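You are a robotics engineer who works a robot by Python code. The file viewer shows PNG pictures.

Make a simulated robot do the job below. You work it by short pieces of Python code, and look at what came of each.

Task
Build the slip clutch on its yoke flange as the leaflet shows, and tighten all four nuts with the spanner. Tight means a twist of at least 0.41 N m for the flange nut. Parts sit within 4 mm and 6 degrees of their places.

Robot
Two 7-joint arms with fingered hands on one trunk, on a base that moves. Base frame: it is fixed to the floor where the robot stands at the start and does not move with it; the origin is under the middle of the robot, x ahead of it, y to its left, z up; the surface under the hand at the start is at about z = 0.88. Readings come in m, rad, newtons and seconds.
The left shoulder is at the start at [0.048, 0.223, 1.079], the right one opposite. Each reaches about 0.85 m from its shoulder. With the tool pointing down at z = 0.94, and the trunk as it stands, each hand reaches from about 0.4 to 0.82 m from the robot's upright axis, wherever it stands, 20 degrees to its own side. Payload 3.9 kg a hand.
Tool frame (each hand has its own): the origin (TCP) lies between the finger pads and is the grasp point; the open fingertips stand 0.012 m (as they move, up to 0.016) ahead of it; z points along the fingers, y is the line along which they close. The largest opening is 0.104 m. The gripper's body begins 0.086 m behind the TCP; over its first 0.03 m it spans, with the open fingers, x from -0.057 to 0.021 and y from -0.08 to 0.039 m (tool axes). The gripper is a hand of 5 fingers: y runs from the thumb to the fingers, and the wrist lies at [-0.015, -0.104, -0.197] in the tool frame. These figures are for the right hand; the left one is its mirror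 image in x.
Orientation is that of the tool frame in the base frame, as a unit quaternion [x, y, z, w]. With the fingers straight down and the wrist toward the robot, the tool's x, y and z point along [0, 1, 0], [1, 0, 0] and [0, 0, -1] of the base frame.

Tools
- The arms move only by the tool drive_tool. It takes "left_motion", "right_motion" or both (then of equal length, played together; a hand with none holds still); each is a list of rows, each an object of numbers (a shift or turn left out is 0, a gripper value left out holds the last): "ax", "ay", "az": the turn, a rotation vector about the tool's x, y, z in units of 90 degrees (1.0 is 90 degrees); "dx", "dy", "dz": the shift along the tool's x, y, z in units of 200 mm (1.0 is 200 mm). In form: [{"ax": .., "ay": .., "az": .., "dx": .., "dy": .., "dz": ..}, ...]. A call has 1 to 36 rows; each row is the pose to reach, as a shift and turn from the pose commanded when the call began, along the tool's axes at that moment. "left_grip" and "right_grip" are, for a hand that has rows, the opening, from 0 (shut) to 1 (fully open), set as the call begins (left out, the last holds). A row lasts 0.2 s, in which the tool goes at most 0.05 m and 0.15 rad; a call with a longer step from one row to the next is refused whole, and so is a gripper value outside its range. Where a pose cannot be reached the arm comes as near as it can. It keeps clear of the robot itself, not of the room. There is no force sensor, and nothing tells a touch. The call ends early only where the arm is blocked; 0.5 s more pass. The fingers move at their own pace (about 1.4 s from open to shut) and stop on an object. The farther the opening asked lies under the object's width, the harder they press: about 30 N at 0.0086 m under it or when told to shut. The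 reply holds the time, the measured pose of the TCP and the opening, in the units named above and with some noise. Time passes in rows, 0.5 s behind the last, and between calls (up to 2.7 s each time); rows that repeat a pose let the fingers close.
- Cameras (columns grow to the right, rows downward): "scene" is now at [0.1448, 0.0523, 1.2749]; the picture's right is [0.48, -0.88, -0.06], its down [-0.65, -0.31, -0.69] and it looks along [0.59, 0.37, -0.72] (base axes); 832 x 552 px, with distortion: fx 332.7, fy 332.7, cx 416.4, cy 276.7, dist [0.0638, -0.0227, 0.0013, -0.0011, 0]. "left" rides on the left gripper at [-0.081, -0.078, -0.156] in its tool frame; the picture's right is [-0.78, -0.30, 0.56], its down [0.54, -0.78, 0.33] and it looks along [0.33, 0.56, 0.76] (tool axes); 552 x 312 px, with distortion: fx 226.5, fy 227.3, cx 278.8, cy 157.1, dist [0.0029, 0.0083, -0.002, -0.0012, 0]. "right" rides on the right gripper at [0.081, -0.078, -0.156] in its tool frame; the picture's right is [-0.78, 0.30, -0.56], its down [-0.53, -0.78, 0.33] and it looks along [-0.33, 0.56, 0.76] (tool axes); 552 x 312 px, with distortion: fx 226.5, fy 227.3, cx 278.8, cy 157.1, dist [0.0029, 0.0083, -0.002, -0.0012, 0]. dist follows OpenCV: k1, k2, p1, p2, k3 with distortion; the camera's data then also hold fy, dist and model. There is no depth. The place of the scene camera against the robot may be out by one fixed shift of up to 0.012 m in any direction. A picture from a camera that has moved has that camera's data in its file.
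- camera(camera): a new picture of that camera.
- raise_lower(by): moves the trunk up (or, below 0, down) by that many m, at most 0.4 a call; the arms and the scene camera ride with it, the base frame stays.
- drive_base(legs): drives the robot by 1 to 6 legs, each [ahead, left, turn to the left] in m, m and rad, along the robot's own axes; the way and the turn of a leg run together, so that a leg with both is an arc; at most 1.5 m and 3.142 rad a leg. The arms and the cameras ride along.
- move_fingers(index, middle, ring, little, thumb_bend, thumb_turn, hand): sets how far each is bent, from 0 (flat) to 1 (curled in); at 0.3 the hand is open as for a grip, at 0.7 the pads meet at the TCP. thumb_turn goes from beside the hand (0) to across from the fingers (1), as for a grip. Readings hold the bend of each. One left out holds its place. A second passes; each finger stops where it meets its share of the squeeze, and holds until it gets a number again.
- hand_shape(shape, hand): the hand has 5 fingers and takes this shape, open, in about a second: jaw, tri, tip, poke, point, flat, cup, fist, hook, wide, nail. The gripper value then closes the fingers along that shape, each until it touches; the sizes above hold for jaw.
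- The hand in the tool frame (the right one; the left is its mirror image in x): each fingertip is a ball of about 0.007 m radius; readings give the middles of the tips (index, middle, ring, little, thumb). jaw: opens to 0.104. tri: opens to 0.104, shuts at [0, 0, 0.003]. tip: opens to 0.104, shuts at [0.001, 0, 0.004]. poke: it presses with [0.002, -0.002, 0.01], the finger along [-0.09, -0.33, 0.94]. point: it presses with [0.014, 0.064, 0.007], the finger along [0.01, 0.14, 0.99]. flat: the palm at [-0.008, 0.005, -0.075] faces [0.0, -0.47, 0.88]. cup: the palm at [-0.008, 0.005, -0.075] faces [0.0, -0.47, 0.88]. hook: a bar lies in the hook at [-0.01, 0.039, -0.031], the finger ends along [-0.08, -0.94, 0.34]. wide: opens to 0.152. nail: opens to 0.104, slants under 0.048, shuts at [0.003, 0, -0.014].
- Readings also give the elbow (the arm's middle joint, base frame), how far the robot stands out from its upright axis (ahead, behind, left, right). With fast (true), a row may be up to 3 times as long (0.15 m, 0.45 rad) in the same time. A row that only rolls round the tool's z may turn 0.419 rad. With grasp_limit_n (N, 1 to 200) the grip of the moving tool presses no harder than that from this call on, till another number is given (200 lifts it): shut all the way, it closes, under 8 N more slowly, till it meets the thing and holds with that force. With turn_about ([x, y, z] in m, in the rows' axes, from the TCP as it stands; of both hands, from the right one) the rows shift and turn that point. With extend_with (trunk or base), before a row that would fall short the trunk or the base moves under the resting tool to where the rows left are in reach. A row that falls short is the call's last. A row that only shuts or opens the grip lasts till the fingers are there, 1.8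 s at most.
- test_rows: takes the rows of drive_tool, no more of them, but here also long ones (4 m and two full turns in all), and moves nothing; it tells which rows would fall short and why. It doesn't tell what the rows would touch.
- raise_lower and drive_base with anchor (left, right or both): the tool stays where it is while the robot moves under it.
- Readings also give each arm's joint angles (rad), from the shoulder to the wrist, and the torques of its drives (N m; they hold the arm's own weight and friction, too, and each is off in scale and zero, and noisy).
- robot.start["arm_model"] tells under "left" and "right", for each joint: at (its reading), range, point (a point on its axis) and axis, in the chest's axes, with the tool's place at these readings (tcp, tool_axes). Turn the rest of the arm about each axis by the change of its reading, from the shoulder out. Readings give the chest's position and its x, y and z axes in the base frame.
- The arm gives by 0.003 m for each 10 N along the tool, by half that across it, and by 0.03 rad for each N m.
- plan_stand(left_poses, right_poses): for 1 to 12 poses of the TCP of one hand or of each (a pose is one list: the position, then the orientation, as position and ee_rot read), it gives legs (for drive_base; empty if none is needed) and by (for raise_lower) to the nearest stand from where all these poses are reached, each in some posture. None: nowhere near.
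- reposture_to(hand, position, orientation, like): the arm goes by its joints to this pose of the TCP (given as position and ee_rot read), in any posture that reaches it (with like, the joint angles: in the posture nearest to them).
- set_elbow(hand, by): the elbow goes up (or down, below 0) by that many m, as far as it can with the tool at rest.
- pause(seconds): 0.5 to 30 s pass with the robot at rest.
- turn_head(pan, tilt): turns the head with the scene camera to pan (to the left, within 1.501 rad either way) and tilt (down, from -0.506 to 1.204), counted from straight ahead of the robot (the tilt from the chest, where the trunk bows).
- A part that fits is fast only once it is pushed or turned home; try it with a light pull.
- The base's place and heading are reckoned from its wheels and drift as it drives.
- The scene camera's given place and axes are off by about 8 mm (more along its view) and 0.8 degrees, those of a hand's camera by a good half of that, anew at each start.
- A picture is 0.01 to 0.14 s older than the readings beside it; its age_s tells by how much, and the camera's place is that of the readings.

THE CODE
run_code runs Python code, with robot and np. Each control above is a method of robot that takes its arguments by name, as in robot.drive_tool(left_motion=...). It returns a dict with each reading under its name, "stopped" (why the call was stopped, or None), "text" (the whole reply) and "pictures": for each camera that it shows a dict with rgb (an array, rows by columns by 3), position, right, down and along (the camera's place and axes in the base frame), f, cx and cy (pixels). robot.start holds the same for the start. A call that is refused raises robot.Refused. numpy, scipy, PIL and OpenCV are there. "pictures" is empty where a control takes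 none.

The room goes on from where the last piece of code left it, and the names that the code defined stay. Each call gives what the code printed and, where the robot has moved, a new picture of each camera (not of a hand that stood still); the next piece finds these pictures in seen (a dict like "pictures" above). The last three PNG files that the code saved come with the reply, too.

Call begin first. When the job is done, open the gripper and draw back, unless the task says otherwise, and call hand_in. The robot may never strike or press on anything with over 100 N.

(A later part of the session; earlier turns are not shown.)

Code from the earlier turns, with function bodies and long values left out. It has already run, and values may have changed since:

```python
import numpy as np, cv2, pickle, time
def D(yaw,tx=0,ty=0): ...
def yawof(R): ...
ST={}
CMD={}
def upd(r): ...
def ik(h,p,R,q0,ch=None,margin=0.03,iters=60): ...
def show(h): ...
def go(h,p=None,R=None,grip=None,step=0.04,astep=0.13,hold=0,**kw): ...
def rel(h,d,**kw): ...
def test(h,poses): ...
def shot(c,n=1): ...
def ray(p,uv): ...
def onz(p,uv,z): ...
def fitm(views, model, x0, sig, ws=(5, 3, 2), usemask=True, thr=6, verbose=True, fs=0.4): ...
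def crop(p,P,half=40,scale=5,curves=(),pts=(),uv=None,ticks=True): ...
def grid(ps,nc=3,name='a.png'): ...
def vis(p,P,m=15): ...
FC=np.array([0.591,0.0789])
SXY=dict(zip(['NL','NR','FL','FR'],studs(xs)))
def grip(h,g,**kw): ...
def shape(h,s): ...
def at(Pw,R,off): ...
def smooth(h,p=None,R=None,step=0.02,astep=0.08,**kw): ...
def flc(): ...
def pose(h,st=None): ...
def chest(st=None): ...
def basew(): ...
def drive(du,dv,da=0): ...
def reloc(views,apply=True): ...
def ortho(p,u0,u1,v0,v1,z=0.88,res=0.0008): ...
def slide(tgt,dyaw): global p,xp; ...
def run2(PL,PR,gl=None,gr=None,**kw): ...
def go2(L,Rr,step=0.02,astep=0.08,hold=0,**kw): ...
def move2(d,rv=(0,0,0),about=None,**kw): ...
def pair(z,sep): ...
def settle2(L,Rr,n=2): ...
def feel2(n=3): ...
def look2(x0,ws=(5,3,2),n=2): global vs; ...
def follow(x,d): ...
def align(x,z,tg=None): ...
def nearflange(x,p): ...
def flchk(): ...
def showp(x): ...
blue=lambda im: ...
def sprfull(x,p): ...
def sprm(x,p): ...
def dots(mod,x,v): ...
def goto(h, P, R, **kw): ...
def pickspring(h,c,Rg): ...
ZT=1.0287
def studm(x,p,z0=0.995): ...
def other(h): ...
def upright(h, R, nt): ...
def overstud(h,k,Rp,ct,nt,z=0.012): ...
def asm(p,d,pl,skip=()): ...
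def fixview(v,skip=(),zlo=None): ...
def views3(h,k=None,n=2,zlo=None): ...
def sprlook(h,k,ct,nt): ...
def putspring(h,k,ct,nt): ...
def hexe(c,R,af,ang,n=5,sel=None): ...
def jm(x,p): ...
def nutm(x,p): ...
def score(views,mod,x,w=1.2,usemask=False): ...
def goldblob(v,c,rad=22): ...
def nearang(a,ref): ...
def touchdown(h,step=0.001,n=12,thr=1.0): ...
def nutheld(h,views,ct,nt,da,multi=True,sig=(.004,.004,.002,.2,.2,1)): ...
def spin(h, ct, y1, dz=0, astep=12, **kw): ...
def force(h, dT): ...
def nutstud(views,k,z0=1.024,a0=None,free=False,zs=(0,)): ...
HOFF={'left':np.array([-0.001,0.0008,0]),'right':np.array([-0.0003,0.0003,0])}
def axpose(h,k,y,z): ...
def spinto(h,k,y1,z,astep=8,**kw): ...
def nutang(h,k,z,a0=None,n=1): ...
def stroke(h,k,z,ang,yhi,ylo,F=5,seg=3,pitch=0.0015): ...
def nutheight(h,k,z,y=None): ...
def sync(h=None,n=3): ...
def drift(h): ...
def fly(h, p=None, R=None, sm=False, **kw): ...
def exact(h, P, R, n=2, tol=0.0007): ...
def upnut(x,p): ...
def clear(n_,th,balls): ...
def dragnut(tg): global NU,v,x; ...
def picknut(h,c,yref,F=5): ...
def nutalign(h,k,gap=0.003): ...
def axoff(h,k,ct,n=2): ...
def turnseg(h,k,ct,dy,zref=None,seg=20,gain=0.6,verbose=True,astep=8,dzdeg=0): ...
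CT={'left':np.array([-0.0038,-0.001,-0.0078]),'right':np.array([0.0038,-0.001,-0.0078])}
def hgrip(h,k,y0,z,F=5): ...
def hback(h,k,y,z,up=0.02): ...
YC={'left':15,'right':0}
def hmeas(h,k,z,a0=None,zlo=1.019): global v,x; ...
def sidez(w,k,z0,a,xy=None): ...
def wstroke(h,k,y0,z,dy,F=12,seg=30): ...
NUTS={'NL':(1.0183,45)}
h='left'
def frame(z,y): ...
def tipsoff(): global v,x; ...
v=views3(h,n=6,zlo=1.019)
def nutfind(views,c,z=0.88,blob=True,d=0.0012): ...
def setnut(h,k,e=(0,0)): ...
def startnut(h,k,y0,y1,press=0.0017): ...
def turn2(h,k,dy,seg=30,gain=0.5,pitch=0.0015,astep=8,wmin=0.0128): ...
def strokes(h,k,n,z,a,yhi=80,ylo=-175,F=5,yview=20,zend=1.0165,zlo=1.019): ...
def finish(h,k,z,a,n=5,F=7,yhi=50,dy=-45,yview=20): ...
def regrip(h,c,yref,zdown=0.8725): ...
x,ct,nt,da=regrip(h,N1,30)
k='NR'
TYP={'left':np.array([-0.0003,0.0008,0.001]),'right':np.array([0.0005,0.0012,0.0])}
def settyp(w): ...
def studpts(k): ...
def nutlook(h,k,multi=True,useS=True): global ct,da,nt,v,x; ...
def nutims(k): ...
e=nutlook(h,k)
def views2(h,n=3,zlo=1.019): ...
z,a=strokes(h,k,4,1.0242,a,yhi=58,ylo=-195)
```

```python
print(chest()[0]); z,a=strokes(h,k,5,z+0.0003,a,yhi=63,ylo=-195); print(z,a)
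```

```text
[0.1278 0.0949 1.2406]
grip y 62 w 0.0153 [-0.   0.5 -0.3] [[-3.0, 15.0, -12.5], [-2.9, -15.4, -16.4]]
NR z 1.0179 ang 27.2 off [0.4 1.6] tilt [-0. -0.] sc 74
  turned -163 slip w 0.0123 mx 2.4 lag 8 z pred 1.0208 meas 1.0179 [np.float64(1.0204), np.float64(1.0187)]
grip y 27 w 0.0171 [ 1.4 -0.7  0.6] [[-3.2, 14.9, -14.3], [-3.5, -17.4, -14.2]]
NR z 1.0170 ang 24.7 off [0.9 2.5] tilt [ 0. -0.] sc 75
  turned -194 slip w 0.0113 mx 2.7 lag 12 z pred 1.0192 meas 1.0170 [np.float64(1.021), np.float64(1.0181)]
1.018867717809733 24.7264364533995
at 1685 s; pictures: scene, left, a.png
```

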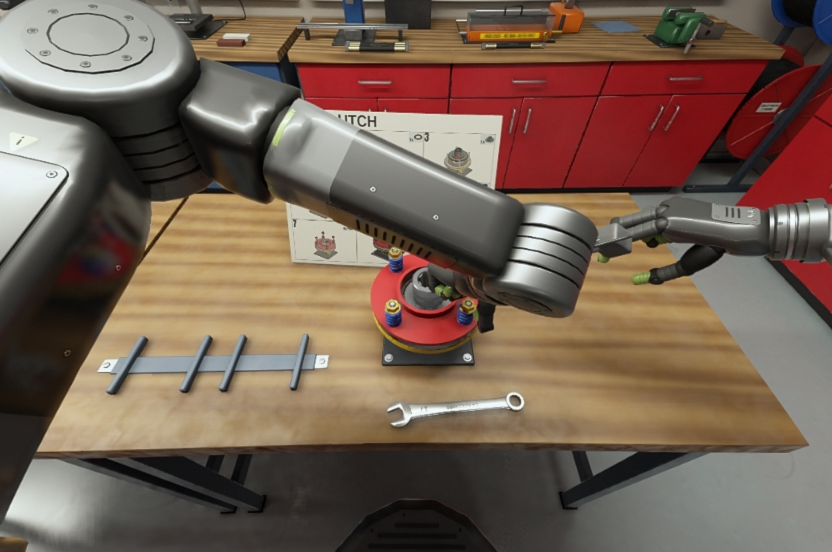

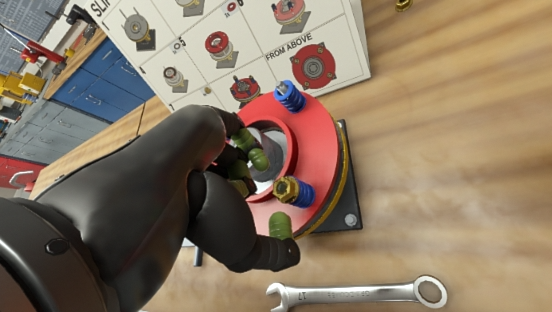

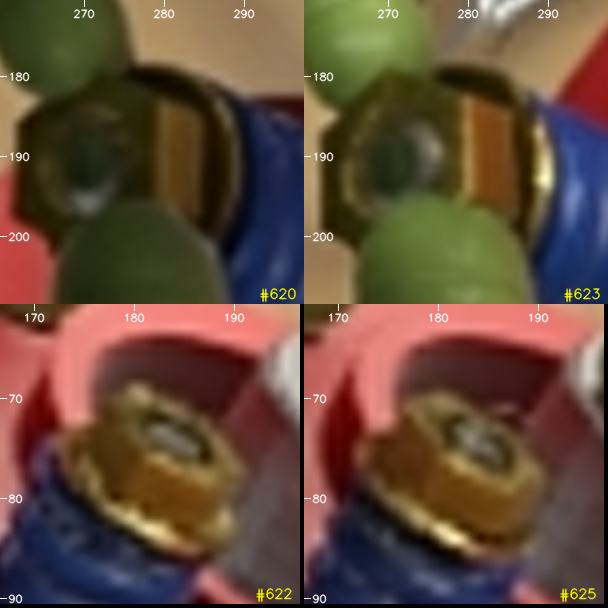

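```python
def hmeas(h,k,z,a0=None,zlo=1.019):
    global v,x
    v=views2(h,3,zlo); best=None
    for a_ in(0,0.15,0.3,0.45):
      for d in((0,0),(.0015,0),(-.0015,0),(0,.0015),(0,-.0015)):
        x=fitm(v[:1],nutm,[SXY[k][0]+d[0],SXY[k][1]+d[1],z,0,0,a_],[.003,.003,1e-5,1e-5,1e-5,1],ws=(2.5,1.5,1.2),usemask=False,verbose=False); sc=score(v[:1],nutm,x)
        if best is None or sc>best[0]: best=(sc,x)
    x=best[1]; print(k,'ang %.1f sc %.0f'%(x[5]*100%60,best[0]),'off',((x[:2]-SXY[k])*1000).round(1),'fix',(v[0]['fix']*1000).round(1)); return z,x[5]*100%60
def finish(h,k,z,a,n=5,F=5,yhi=50,dy=-100,yview=20,zmin=1.0192):
    ims=[]; tot=0
    for i in range(n):
        y0=yhi-((yhi-a)%60); w=hgrip(h,k,y0,z,F); YC[h]=y0; done,why,mx=turn2(h,k,dy,seg=25); v2=shot(h,1); we=ST[h+'_width']
        hback(h,k,yview,z); zm,a2=hmeas(h,k,z-0.0005); lag=(a2-(y0+done)+10)%60-10; print('  hand %.0f lag %.0f w %.4f'%(done,lag,we),why); a=a2; ims+=[crop(v2,None,19,7,uv=(279,190)),crop(v[0],[*SXY[k],1.025],19,7,dots(nutm,x,v[0]))]
        z=max(zmin,z+(done+lag)/360*0.0015); tot+=done+lag
        if why: break
    grid(ims[0::2]+ims[1::2],len(ims)//2); print('total',tot); return z,a
z,a=finish(h,k,1.0205,a,n=5)
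```

```text
grip y 25 w 0.0151 [-0.3  1.4 -0.2] [[-2.6, 15.0, -12.2], [-3.5, -15.9, -15.4]]
NR ang 41.4 sc 42 off [ 0.6 -0.3] fix [0.2 2.3 1.6]
  hand -100 lag -3 w 0.0152 None
grip y 41 w 0.0166 [-0.6 -0.4 -0.5] [[-2.8, 14.9, -12.2], [-2.0, -18.6, -15.4]]
NR ang 5.1 sc 49 off [ 0.8 -0.2] fix [-0.5 -0.2  1.2]
  hand -100 lag 4 w 0.0133 None
grip y 5 w 0.0165 [-0.2 -1.3 -0.5] [[-3.0, 15.4, -14.1], [-2.7, -16.3, -15.5]]
NR ang 23.6 sc 48 off [ 0.4 -0.1] fix [ 0.   1.3 -0. ]
  hand -50 lag 9 w 0.0127 slip w 0.0127
total -241.1125764967463
at 1730 s; pictures: scene, left, a.png
```

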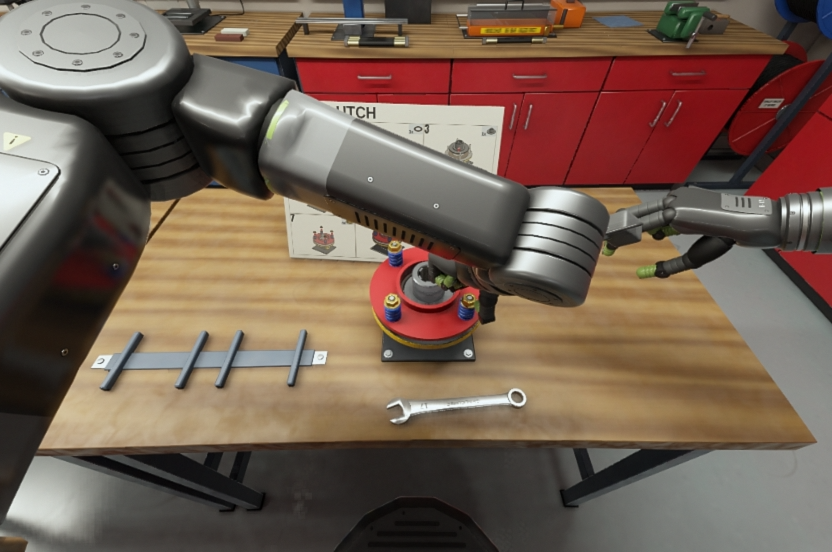

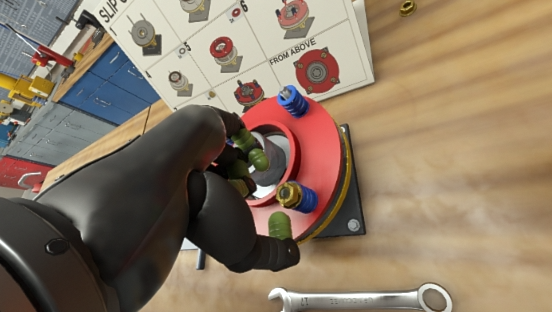

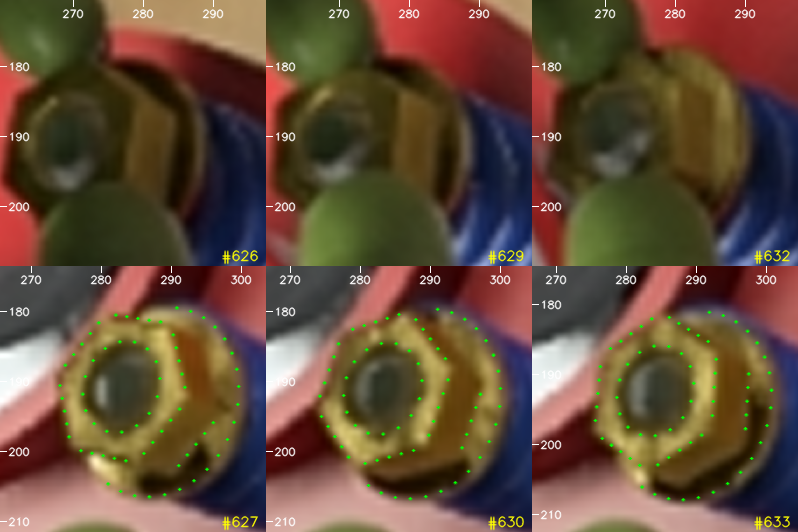

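```python
def finish2(h,k,z,a,n=6,F=5,yhi=50,dy=-48,yview=20):
    ims=[]; tot=0; bad=0
    for i in range(n):
        y0=yhi-((yhi-a)%60); w=hgrip(h,k,y0,z,F); YC[h]=y0; done,why,mx=turn2(h,k,dy,seg=24,wmin=0.011); v2=shot(h,1); we=ST[h+'_width']
        hback(h,k,yview,z); zm,a2=hmeas(h,k,z-0.0005); d=(a-a2+5)%60-5; print('  hand %.0f nut %.0f w %.4f'%(done,-d,we),why); a=a2; ims+=[crop(v2,None,19,7,uv=(279,190)),crop(v[0],[*SXY[k],1.025],19,7,dots(nutm,x,v[0]))]
        tot+=d
        if d<0.3*abs(done): break
    grid(ims[0::2]+ims[1::2],len(ims)//2); print('total',tot); return a
a=finish2(h,k,1.0192,a)
```

```text
grip y 24 w 0.0168 [ 0.1 -0.8 -0.8] [[-2.9, 15.9, -13.7], [-3.4, -16.0, -16.3]]
NR ang 42.1 sc 48 off [0.5 0.1] fix [-0.3  1.   0.6]
  hand -48 nut -42 w 0.0155 None
grip y 42 w 0.0160 [-0.  -0.4 -1.6] [[-2.7, 14.5, -14.7], [-1.7, -14.3, -16.0]]
NR ang 11.1 sc 46 off [0.4 0.1] fix [0.1 1.9 1.1]
  hand -48 nut -31 w 0.0153 None
grip y 11 w 0.0137 [0.6 0.4 0. ] [[-3.5, 13.0, -14.5], [-2.4, -15.7, -15.5]]
NR ang 44.6 sc 45 off [0.1 0.2] fix [1.  2.  0.4]
  hand -48 nut -27 w 0.0136 None
grip y 45 w 0.0164 [-0.4  0.9  0.4] [[-3.4, 16.9, -13.4], [-3.3, -12.7, -14.9]]
NR ang 27.1 sc 43 off [-0.  0.] fix [-0.1  2.  -0.5]
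  hand -48 nut -17 w 0.0130 off
grip y 27 w 0.0176 [-0.6 -1.2  1.8] [[-1.7, 15.7, -13.8], [-1.4, -16.1, -14.9]]
NR ang 28.3 sc 45 off [0.9 0. ] fix [0.2 1.6 2.2]
  hand -48 nut 1 w 0.0142 None
total 115.30817758248791
at 1788 s; pictures: scene, a.png
```

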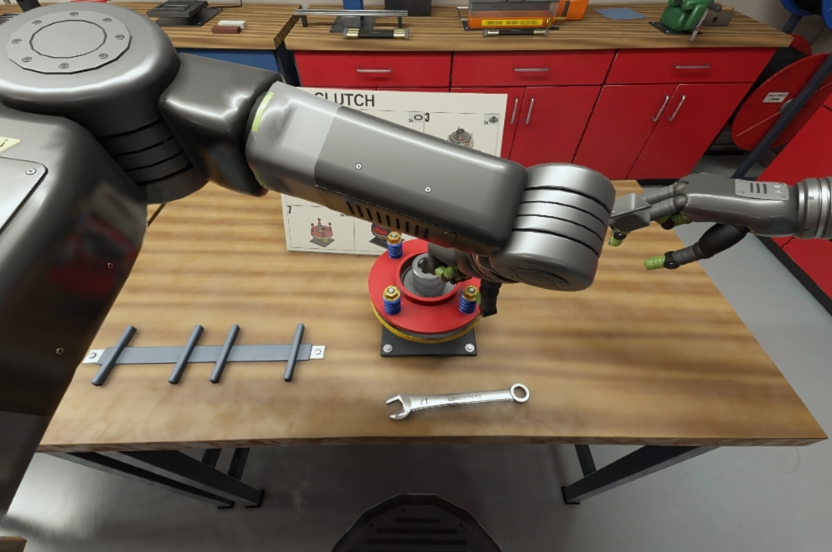

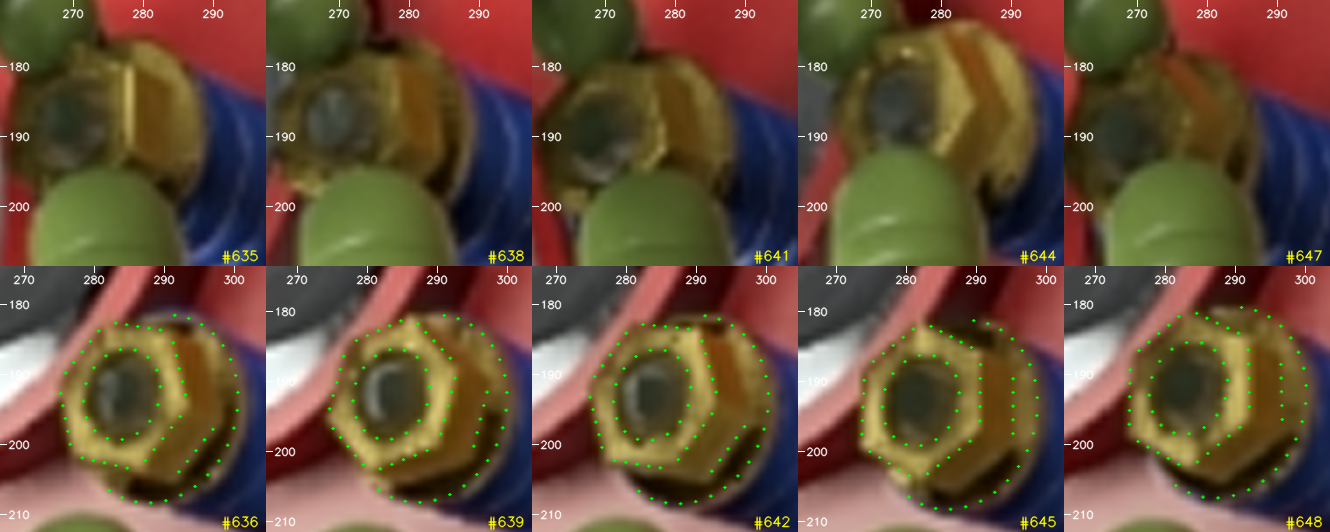

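```python
NUTS['NR']=(1.0183,28)
fly('left',pose('left')[0]+[0,0,0.05],step=0.02); fly('left',[0.56,0.30,1.10],D(-50,-25))
drive(0.0,-0.04); upd(robot.turn_head(pan=-0.1,tilt=0.8)); s=shot('scene',3); reloc([s,shot('right',2),shot('left',2)]); sync(); print(basew(),chest()[0])
h='right'; shape(h,'nail'); grip(h,0.33,hold=1,grasp_limit_n=5)
print(test(h,[(np.array([0.80,-0.2,1.0]),D(40)),(np.array([0.835,-0.125,0.873]),D(35))])[:300])
fly(h,[0.78,-0.2,1.0],D(40)); w1=shot(h,3); s=shot('scene',3); N4=np.array([0.835,-0.125,0.88]); x=nutfind([w1],N4,blob=False,d=0.003)
grid([crop(w1,N4,(90,75),4,dots(nutm,x,w1)),crop(s,N4,(60,50),6,dots(nutm,x,s))],2)
```

```text
drive None [ 0.1545  0.0567 -0.007 ]
reloc mm [-0.9468  0.8789] deg 0.07103493199509009 [257, 31, 47] 0.21947212855872067
[ 0.1535  0.0572 -0.0058] [0.1295 0.0581 1.2073]
every row is in reach
right fingertips at the last pose, as now bent (base frame): [[0.848, 0.133, 0.887], [0.839, 0.104, 0.92], [0.85, 0.092, 0.929], [0.857, 0.084, 0.935], [0.817, 0.094, 0.888]]
nut [ 0.8366 -0.1183  0.88   -0.     -0.     -0.071 ] score 32
at 1799 s; pictures: scene, right, left, a.png
```

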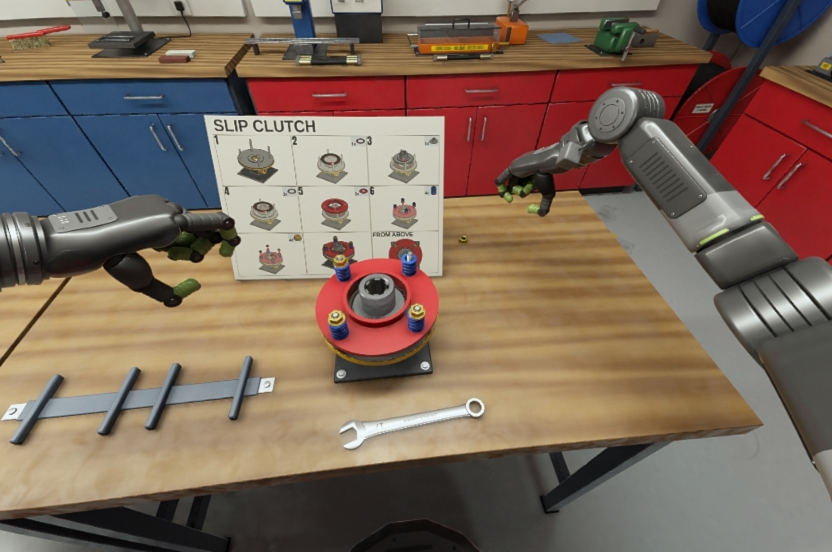

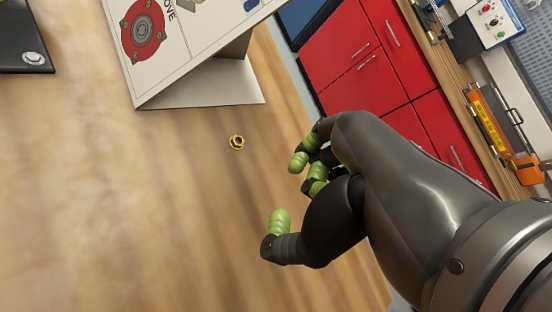

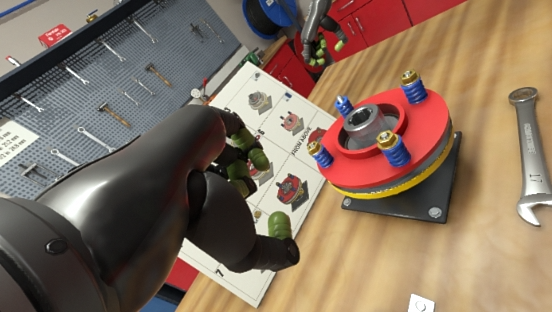

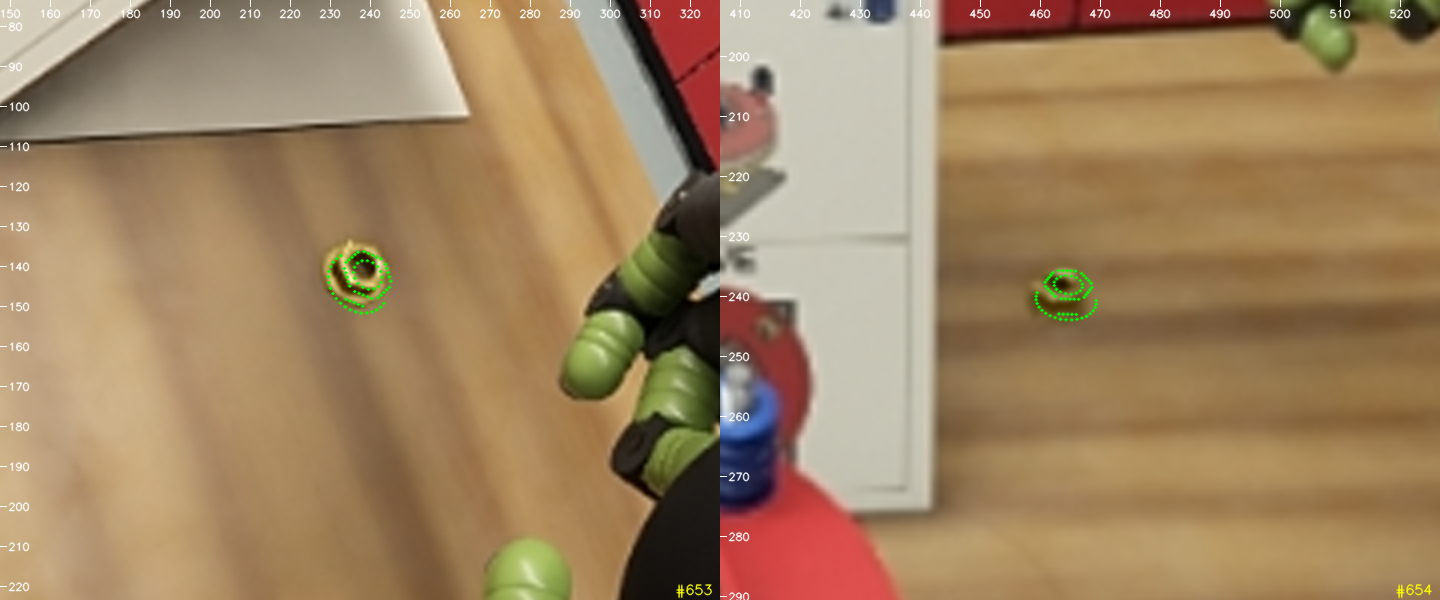

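```python
x=nutfind([w1],N4+[0.002,0.008,0],blob=False,d=0.002); N4=x[:3].copy()
A=onz(w1,(135,109),0.88); B=onz(w1,(265,102),0.88); print(A,B,onz(s,(442,276),0.88))
# leaflet right edge: intersect planes seen from both cameras
def plane(p,a,b): n=np.cross(ray(p,a),ray(p,b)); n/=np.linalg.norm(n); return n,n@p['position']
n1,d1=plane(w1,(135,109),(289,0)); r=ray(s,(444,116)); t=(d1-n1@s['position'])/(n1@r); Tp=s['position']+t*r; print('top',Tp)
E=A+np.linspace(0,1,60)[:,None]*(Tp-A)
PAN=np.vstack([E+[0.07*f,f,0] for f in np.linspace(0,0.15,16)])
parts={'cam':([0.081,-0.078,-0.156],0.025),'wrist':([-0.015,-0.104,-0.197],0.05),'pip':([0.008,0.045,-0.055],0.012),'mcp':([0.008,0.02,-0.1],0.02),'palm':([0,-0.03,-0.11],0.03),'thumb':([0.003,-0.045,-0.03],0.012)}
for y in range(0,100,10):
    R=D(y); P=np.array([*N4[:2],0.873]); print(y,{n:int(1000*(np.linalg.norm(PAN-(P+R@np.array(c)),axis=1).min()-r)) for n,(c,r) in parts.items()},round(ik(h,P,R,ST['right_joint angles'])[1],3))
```

```text
nut [ 0.8362 -0.1146  0.88   -0.     -0.      0.087 ] score 57
[ 0.7275 -0.0462  0.88  ] [ 0.9218 -0.0578  0.88  ] [ 0.7301 -0.0504  0.88  ]
top [ 0.8768 -0.0581  1.1466]
0 {'cam': 22, 'wrist': 67, 'pip': 111, 'mcp': 66, 'palm': 35, 'thumb': 65} 0.0
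10 {'cam': 32, 'wrist': 77, 'pip': 107, 'mcp': 63, 'palm': 41, 'thumb': 71} 0.0
20 {'cam': 42, 'wrist': 86, 'pip': 101, 'mcp': 59, 'palm': 46, 'thumb': 79} 0.0
30 {'cam': 54, 'wrist': 94, 'pip': 95, 'mcp': 56, 'palm': 51, 'thumb': 86} 0.0
40 {'cam': 66, 'wrist': 101, 'pip': 89, 'mcp': 52, 'palm': 55, 'thumb': 94} 0.0
50 {'cam': 78, 'wrist': 107, 'pip': 82, 'mcp': 49, 'palm': 60, 'thumb': 101} 0.0
60 {'cam': 91, 'wrist': 111, 'pip': 75, 'mcp': 46, 'palm': 64, 'thumb': 108} 0.018
70 {'cam': 103, 'wrist': 113, 'pip': 68, 'mcp': 44, 'palm': 67, 'thumb': 114} 0.035
80 {'cam': 113, 'wrist': 114, 'pip': 61, 'mcp': 42, 'palm': 70, 'thumb': 120} 0.051
90 {'cam': 123, 'wrist': 114, 'pip': 55, 'mcp': 40, 'palm': 72, 'thumb': 125} 0.062
at 1799 s; pictures: none, as the robot has not moved
```

```python
fly(h,[0.815,-0.16,0.95],D(9),step=0.02); fly(h,[N4[0]-0.005,N4[1]-0.012,0.905],D(9),step=0.012)
w1=shot(h,3); x=nutfind([w1],N4,blob=False,d=0.002); N4=x[:3].copy(); Rg=D(nearang(x[5]*100,10)); Pg=at([*N4[:2],0.884],Rg,[0.003,-0.001,0]); fly(h,Pg,Rg,step=0.008); exact(h,Pg,Rg,1)
x,ct,nt,da=regrip(h,N4,yawof(Rg)); show(h)
```

```text
nut [ 0.8355 -0.1157  0.88   -0.     -0.      0.0708] score 52
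nut [ 0.8374 -0.1143  0.88   -0.     -0.      0.0447] score 48
[ 0.6 -0.2 -1.6]
down [ 0.838  -0.1177  0.8721] [-0.004 -0.728  2.5  ]
w 0.0195 0.017
nut [ 0.8371 -0.1122  0.9085  0.1161  0.08   -0.0288] ct [ 4.4 -1.2 -8.2] nt [-0.118  0.065] da -7.4 sc 32
right p [ 0.8386 -0.1164  0.9003] yaw 4.5 z [-0.0053  0.0034 -1.    ] w 0.017 q [ 1.13  0.33 -0.93  0.96  0.7  -1.08  0.42] elb [ 0.452 -0.258  1.076]
at 1813 s; pictures: scene, right, a.png
```

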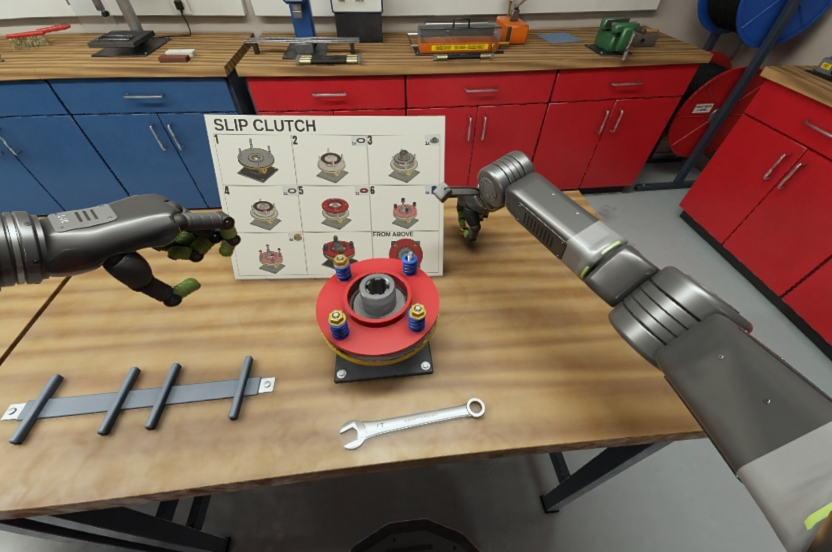

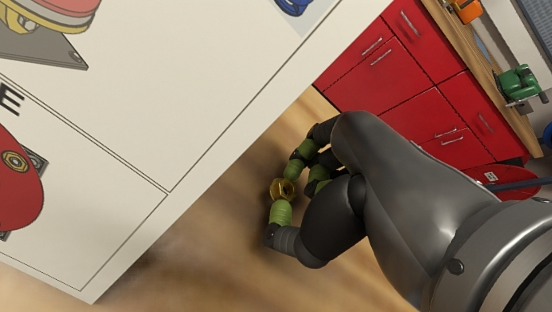

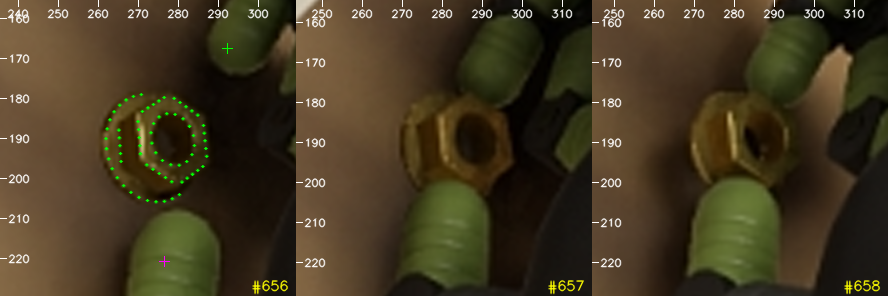

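```python
smooth(h,[0.80,-0.17,0.91],step=0.012); smooth(h,[0.62,-0.2,0.91],D(65),step=0.02)
w1=shot(h,4); s=shot('scene',4); x,ct,nt,da=nutheld(h,[w1,s],ct,nt,da); print(ST['right_width'])
grid([crop(w1,x[:3],25,8,dots(nutm,x,w1)),crop(w1,x[:3],25,8),crop(s,x[:3],14,14,dots(nutm,x,s)),crop(s,x[:3],14,14)],4)
```

```text
nut [ 0.615  -0.2008  0.9201 -0.0138  0.1543  0.5146] ct [  3.2  -1.4 -11.1] nt [-0.128  0.078] da -13.8 sc 64
0.017
at 1820 s; pictures: scene, right, a.png
```

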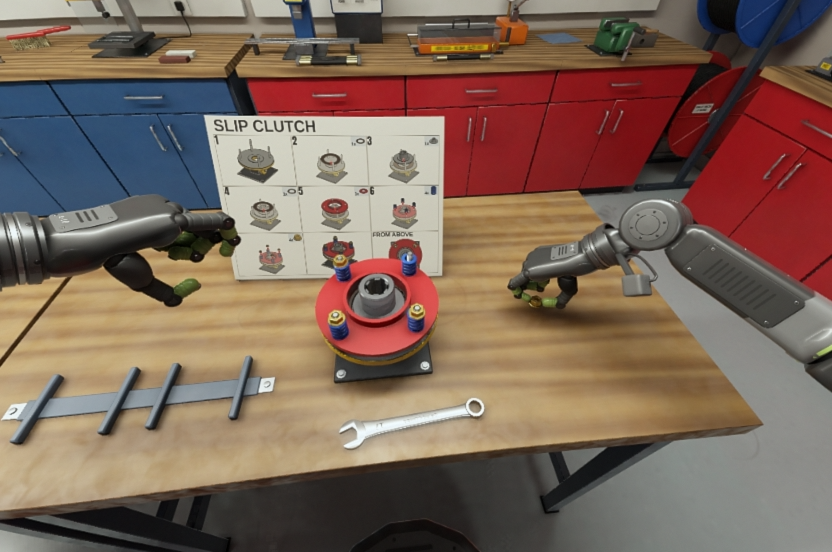

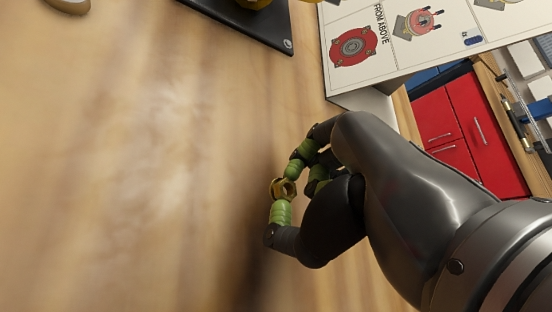

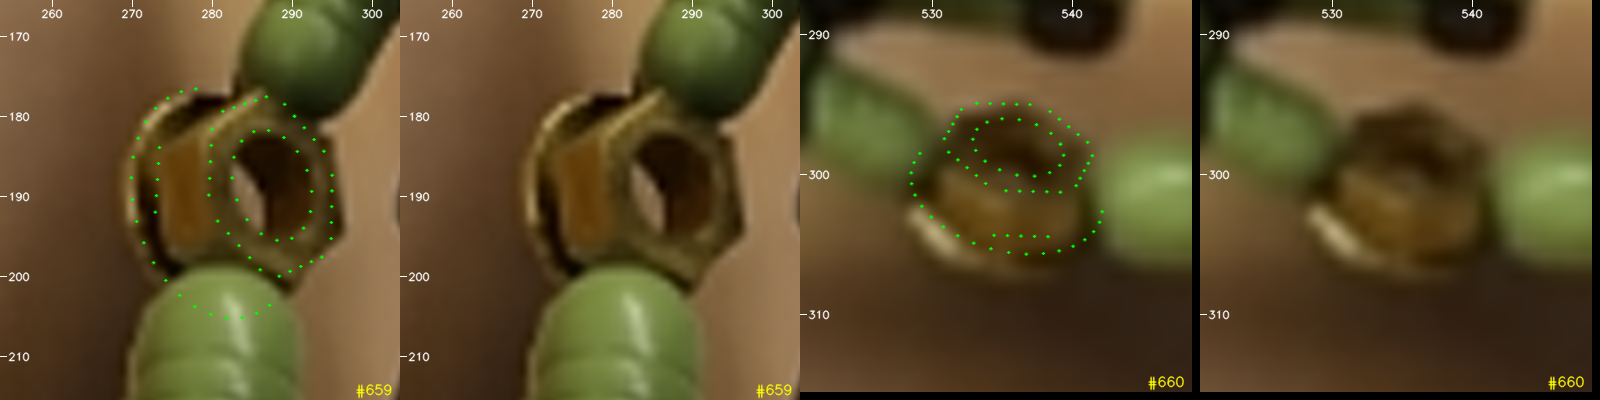

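```python
ct=np.array([0.004,-0.001,-0.008]); nt=np.array([0,0,-1.]); da=-4
fly('left',[0.62,0.232,1.07],D(-55,-25)); k='FR'; Rg=D(70)
smooth(h,[0.62,-0.16,1.07],Rg,step=0.02)
P=at([*SXY[k],ZT+0.012]+HOFF[h],Rg,ct); fly(h,P+[0,0,0.035],Rg,sm=True,step=0.025); fly(h,P,Rg,step=0.01); exact(h,P,Rg,1); show(h)
TYP['right']=np.array([0.0005,0.0008,0.0])
e=nutlook(h,k); grid(nutims(k)+[crop(w,[*SXY[k],1.032],hf,sc) for w,hf,sc in zip(v,(25,19,19),(8,10,10))],3)
```

```text
right p [0.651  0.0257 1.0324] yaw 70.1 z [-0.0031 -0.0095 -0.9999] w 0.017 q [ 1.23  0.45 -0.96  1.6   1.38 -1.38 -0.24] elb [ 0.449 -0.294  1.114]
fix [array([0. , 0.7, 1.7]), array([ 0.3,  0.2, -0.3]), array([-0.1,  1.8,  1. ])]
nut [0.6482 0.0253 1.0392 0.0066 0.0226 0.7464] ct [ 2.7 -0.8 -8.5] nt [-0.024 -0.009] da 4.6 sc 88
off [1.2 1.3] gap 10.5
at 1829 s; pictures: scene, right, left, a.png
```

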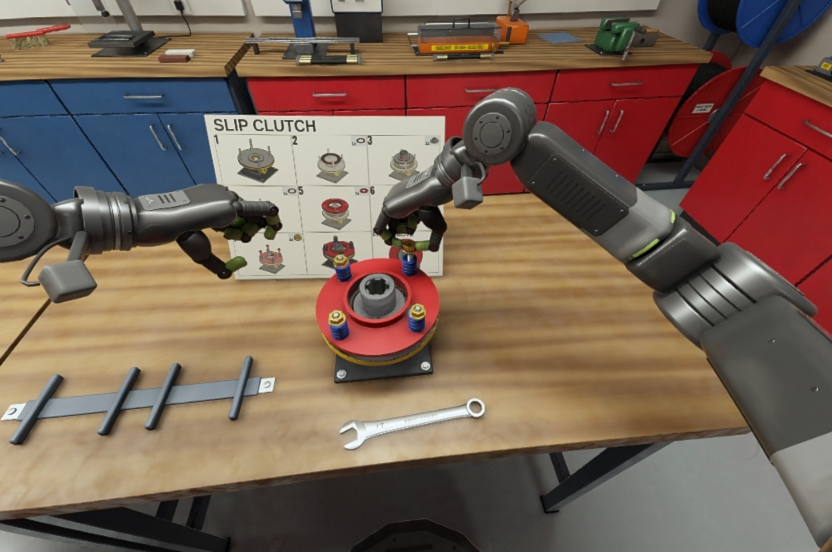

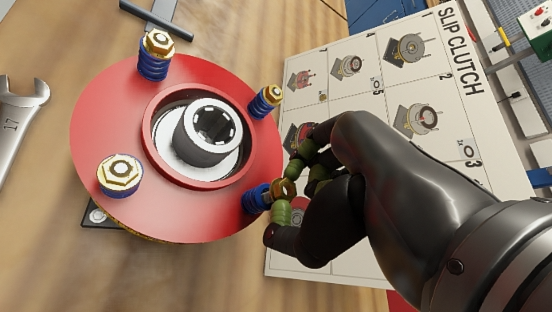

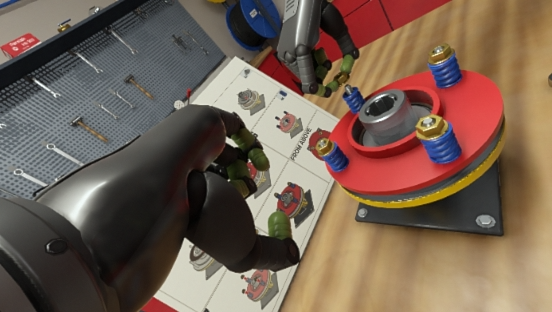

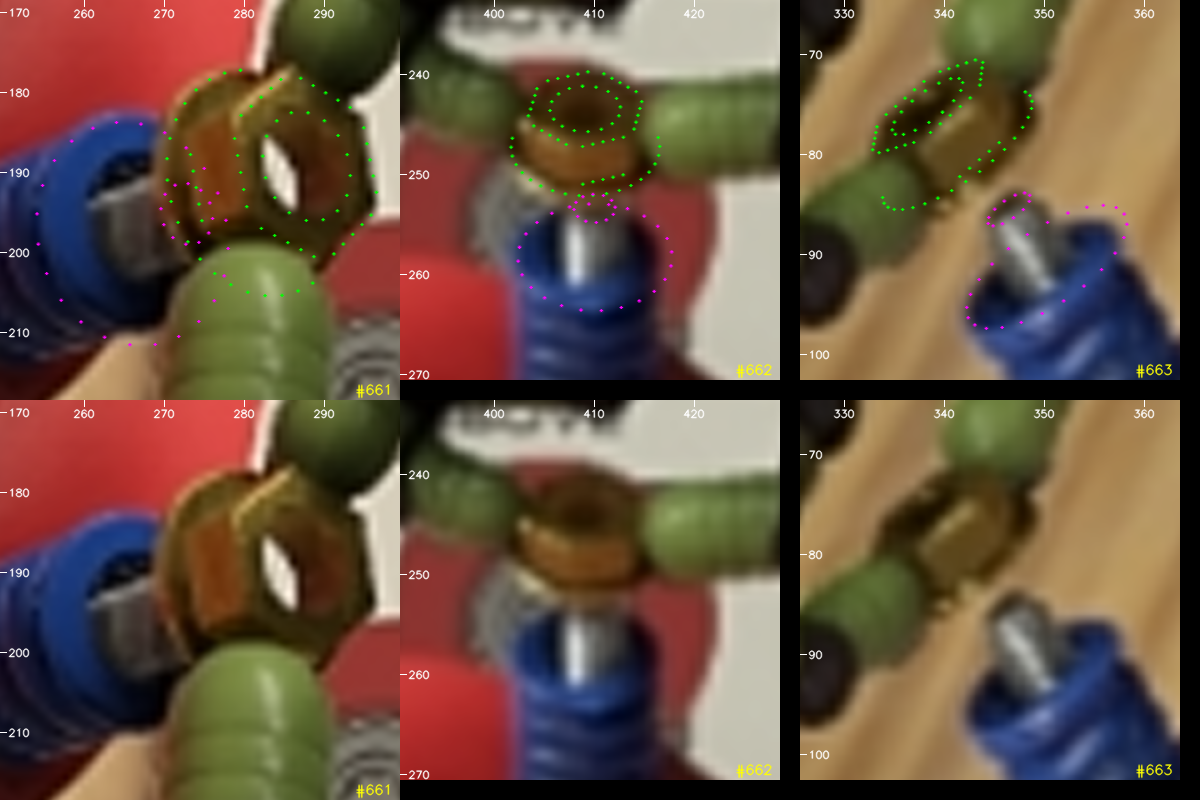

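```python
sync(h); P=CMD[h][0]+[-0.0011,-0.0011,-0.0075]; go(h,P,step=0.004); exact(h,P,Rg,2); e=nutlook(h,k); ims=nutims(k)
if np.linalg.norm(e)<0.0016:
    CT[h]=np.array([0.0034,-0.001,-0.0078]); setnut(h,k,e); e=nutlook(h,k); ims+=nutims(k)
grid(ims,3)
```

```text
fix [array([-0.3,  0.2,  1.2]), array([ 0.5,  0.3, -0.7]), array([-0.1,  1.8,  0.9])]
nut [0.646  0.0242 1.031  0.0004 0.0338 0.7509] ct [ 2.8 -0.9 -8.8] nt [-0.032  0.013] da 4.9 sc 92
off [-1.   0.2] gap 2.3
0 nut [-1.2  1.1 -0.4] F [ 0.2  0.7 -0.7] err z 0.1 tips z [-12.9 -14.6]
1 nut [-0.2 -0.3  0.3] F [-0.5 -1.1  1.2] err z 1.8 tips z [-12.9 -14.6]
2 nut [ 0.1  0.7 -1.9] F [ 0.7  0.1 -0.1] err z 0.6 tips z [-12.9 -14.6]
3 nut [ 0.1  0.7 -2. ] F [-0.4 -1.1  2.3] err z 1.5 tips z [-12.9 -14.6]
4 nut [-1.1 -0.2 -3.8] F [-0.3 -0.9  3.5] err z 0.7 tips z [-13.3 -14.6]
5 nut [-0.7 -0.2 -4.3] F [ 2.4 -0.8  4. ] err z 1.2 tips z [-13.3 -14.6]
6 nut [ 0.5  1.4 -4.3] F [-0.3 -2.1  6.3] err z 2.2 tips z [-13.3 -14.6]
7 nut [ 0.5  1.4 -4.4] F [ 0.7 -1.   5.2] err z 3.1 tips z [-13.3 -14.6]
fix [array([ 2.2, -0.3,  0.4]), array([ 0.3,  0. , -0.5]), array([0.1, 1.7, 0.8])]
nut [ 0.6483  0.0233  1.0257 -0.2391 -0.0078  0.6656] ct [ 1.5 -2.  -9.2] nt [0.084 0.224] da -3.6 sc 85
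off [ 1.2 -0.7] gap -3.0
at 1834 s; pictures: scene, right, a.png
```

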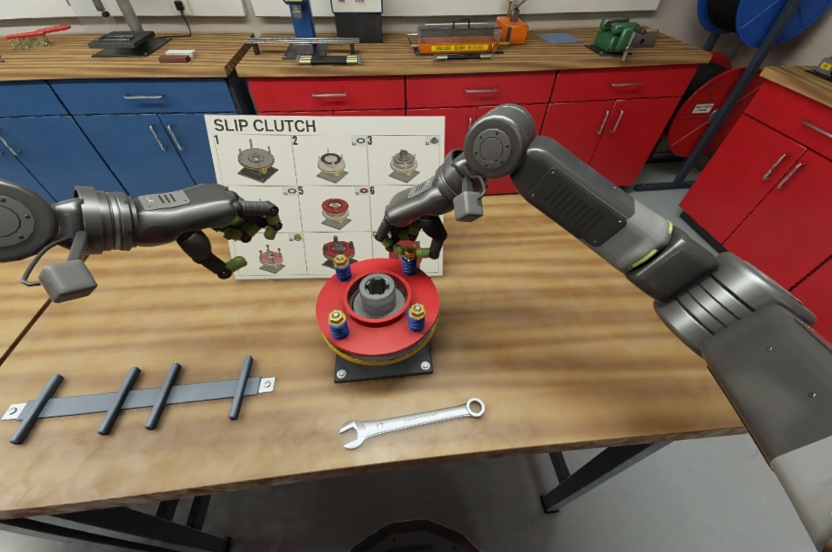

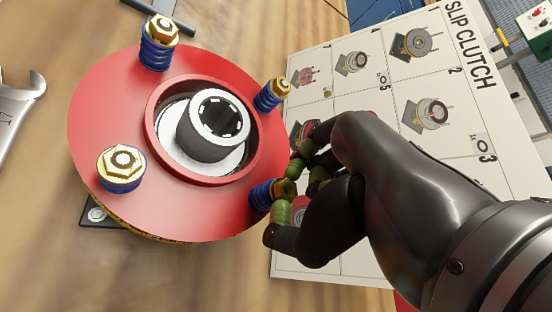

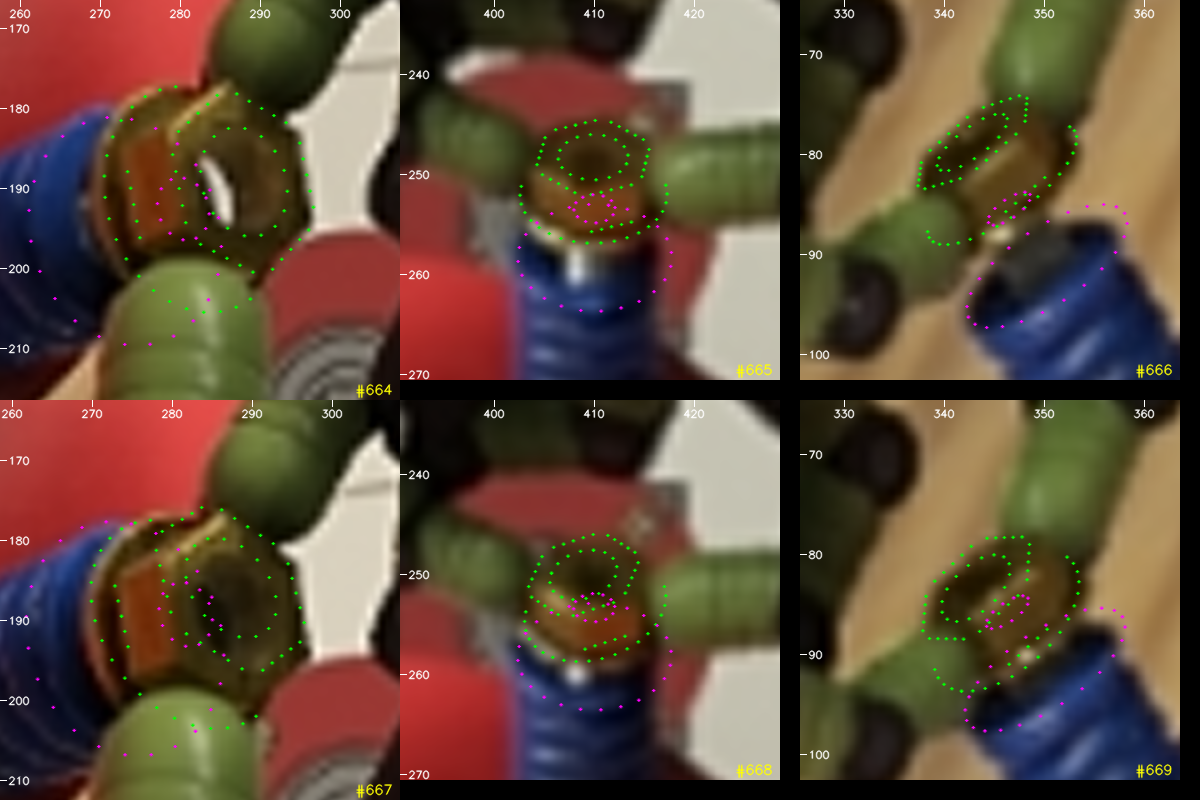

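```python
startnut(h,k,70,-82); show(h); print(ST["right joints allow a turn about the tool's z of"])
```

```text
yaw 51.3 (cmd 51.2) off [ 0.6 -0.7] z 1.0239 cmdz 1.0226 w 0.0190 tips [[2.9, 16.3, -13.3], [2.3, -17.7, -15.6]]
yaw 32.1 (cmd 32.2) off [-0.3  0.8] z 1.0247 cmdz 1.0226 w 0.0191 tips [[2.9, 16.3, -13.3], [1.9, -17.8, -14.9]]
yaw 13.2 (cmd 13.2) off [-1.1  1.2] z 1.0242 cmdz 1.0226 w 0.0190 tips [[2.9, 16.3, -13.3], [1.9, -17.8, -14.9]]
yaw -5.7 (cmd -5.8) off [-0.9 -0.6] z 1.0245 cmdz 1.0226 w 0.0190 tips [[2.9, 16.3, -13.3], [1.9, -17.8, -14.9]]
yaw -24.6 (cmd -24.8) off [-1.8  0.9] z 1.0247 cmdz 1.0226 w 0.0175 tips [[2.9, 15.4, -13.7], [2.4, -18.7, -14.9]]
yaw -43.6 (cmd -43.8) off [-0.1 -0.1] z 1.0240 cmdz 1.0226 w 0.0175 tips [[2.9, 15.4, -13.7], [2.4, -18.7, -14.9]]
yaw -62.7 (cmd -62.8) off [-1.5  0.4] z 1.0247 cmdz 1.0226 w 0.0176 tips [[2.9, 15.4, -13.7], [2.4, -18.7, -14.9]]
yaw -81.4 (cmd -81.8) off [1.3 1.6] z 1.0234 cmdz 1.0226 w 0.0175 tips [[2.9, 15.4, -13.7], [3.4, -17.8, -14.8]]
pull [-0.  -0.1  0.4] [ 1.5 -1.  -3.7] err -0.8
pull [-0.1 -1.1  3. ] [ 0.5 -1.3 -8. ] err -0.2
right p [0.6448 0.023  1.0188] yaw -81.8 z [ 0.0037 -0.0043 -1.    ] w 0.0161 q [ 1.74  0.02 -1.77  1.28  1.45 -2.    2.61] elb [ 0.489 -0.153  1.253]
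[0.698, -5.061]
at 1845 s; pictures: scene, right, a.png
```

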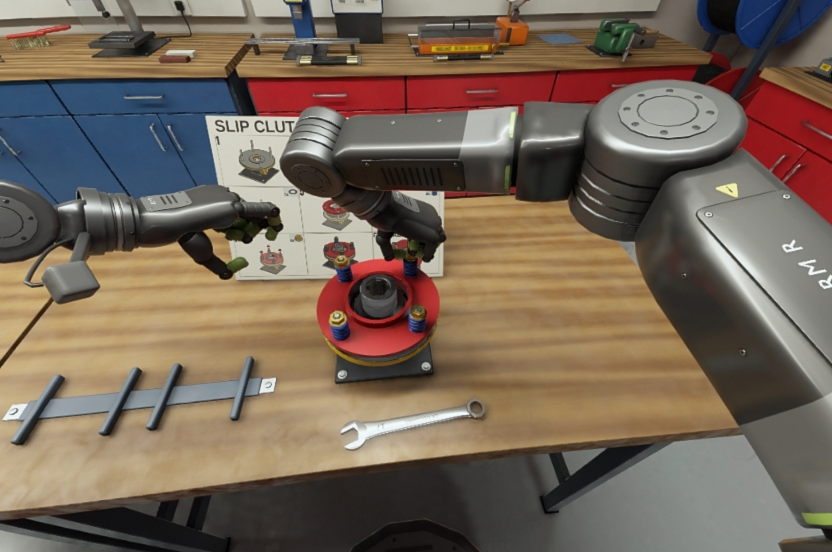

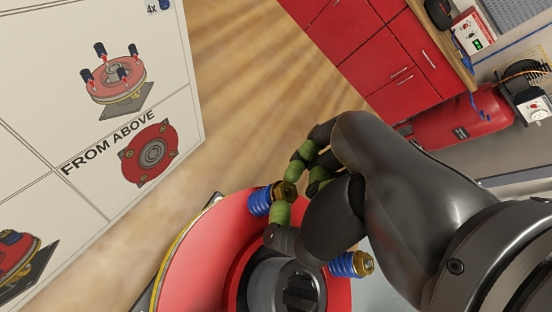

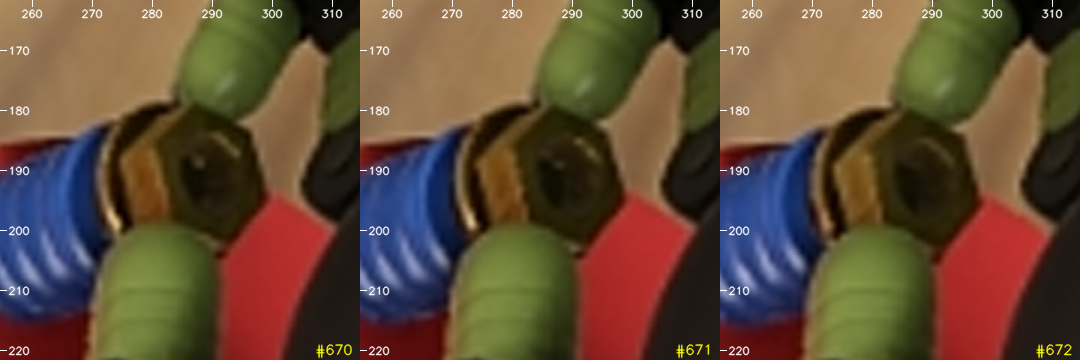

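```python
def hmeasz(h,k,z,zlo=1.019):
    global v,x
    v=views2(h,3,zlo); x=nutstud(v,k,z,zs=(-0.0015,0,0.001)); return x[2],x[5]*100%60
def strokes(h,k,n,z,a,yhi=80,ylo=-175,F=5,yview=20,zlo=1.019,dz=0.0005,zstop=1.0200):
    out=[]; global TOT
    for i in range(n):
        y0=yhi-((yhi-a)%60); w=hgrip(h,k,y0,z+dz,F); YC[h]=y0
        if not(0.0135<w<0.0215): print('bad grip'); hback(h,k,yview,z); break
        dy=max(ylo-y0,-245); done,why,mx=turn2(h,k,dy); ye=YC[h]; v2=shot(h,1)
        hback(h,k,yview,z); zm,a=hmeasz(h,k,z+done/360*0.0015,zlo=zlo); lag=(a-ye+20)%60-20; z+=(done+lag)/360*0.0015; TOT+=-(done+lag); zs=[sidez(w_,k,z,a)[0] for w_ in v]; print('  turned %.0f'%done,why,'mx %.1f lag %.0f z pred %.4f meas %.4f tot %.0f'%(mx*1000,lag,z,zm,TOT),zs)
        out.append((v2,v))
        if z<zstop or (why and 'slip' not in why): break
    grid([crop(o[0],None,19,8,uv=(279,190)) for o in out]+[crop(o[1][-1],[*SXY[k],1.025],15,10) for o in out],len(out))
    return z,a
TOT=150; rel(h,[0,0,-0.002]); hback(h,k,70,1.024); z,a=hmeasz(h,k,1.024)
z,a=strokes(h,k,3,1.0245,a,yhi=155,ylo=-90,yview=70); print(z,a)
```

```text
FR z 1.0248 ang 46.5 off [0.2 0.2] tilt [-0. -0.] sc 82
grip y 107 w 0.0176 [-1.7  0.  -0.2] [[3.3, 16.2, -13.6], [3.1, -14.9, -16.5]]
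FR z 1.0244 ang 26.5 off [ 0.1 -0. ] tilt [ 0. -0.] sc 75
  turned -197 None mx 2.4 lag -4 z pred 1.0237 meas 1.0244 tot 350 [np.float64(1.0243), np.float64(1.0245)]
grip y 146 w 0.0163 [ 2.4 -0.8 -0.5] [[2.8, 14.8, -13.2], [2.3, -17.9, -13.8]]
FR z 1.0235 ang 58.7 off [-0.   0.4] tilt [-0. -0.] sc 81
  turned -236 None mx 2.0 lag 29 z pred 1.0228 meas 1.0235 tot 558 [np.float64(1.0238), np.float64(1.0233)]
grip y 119 w 0.0153 [-0.1 -0.3 -1.9] [[3.2, 14.1, -12.8], [1.9, -17.3, -14.2]]
FR z 1.0227 ang 39.8 off [-0.1 -0.1] tilt [ 0. -0.] sc 83
  turned -209 None mx 2.7 lag 10 z pred 1.0220 meas 1.0227 tot 757 [np.float64(1.0227), np.float64(1.0225)]
1.0219719169726464 39.760837719761774
at 1921 s; pictures: scene, right, a.png
```

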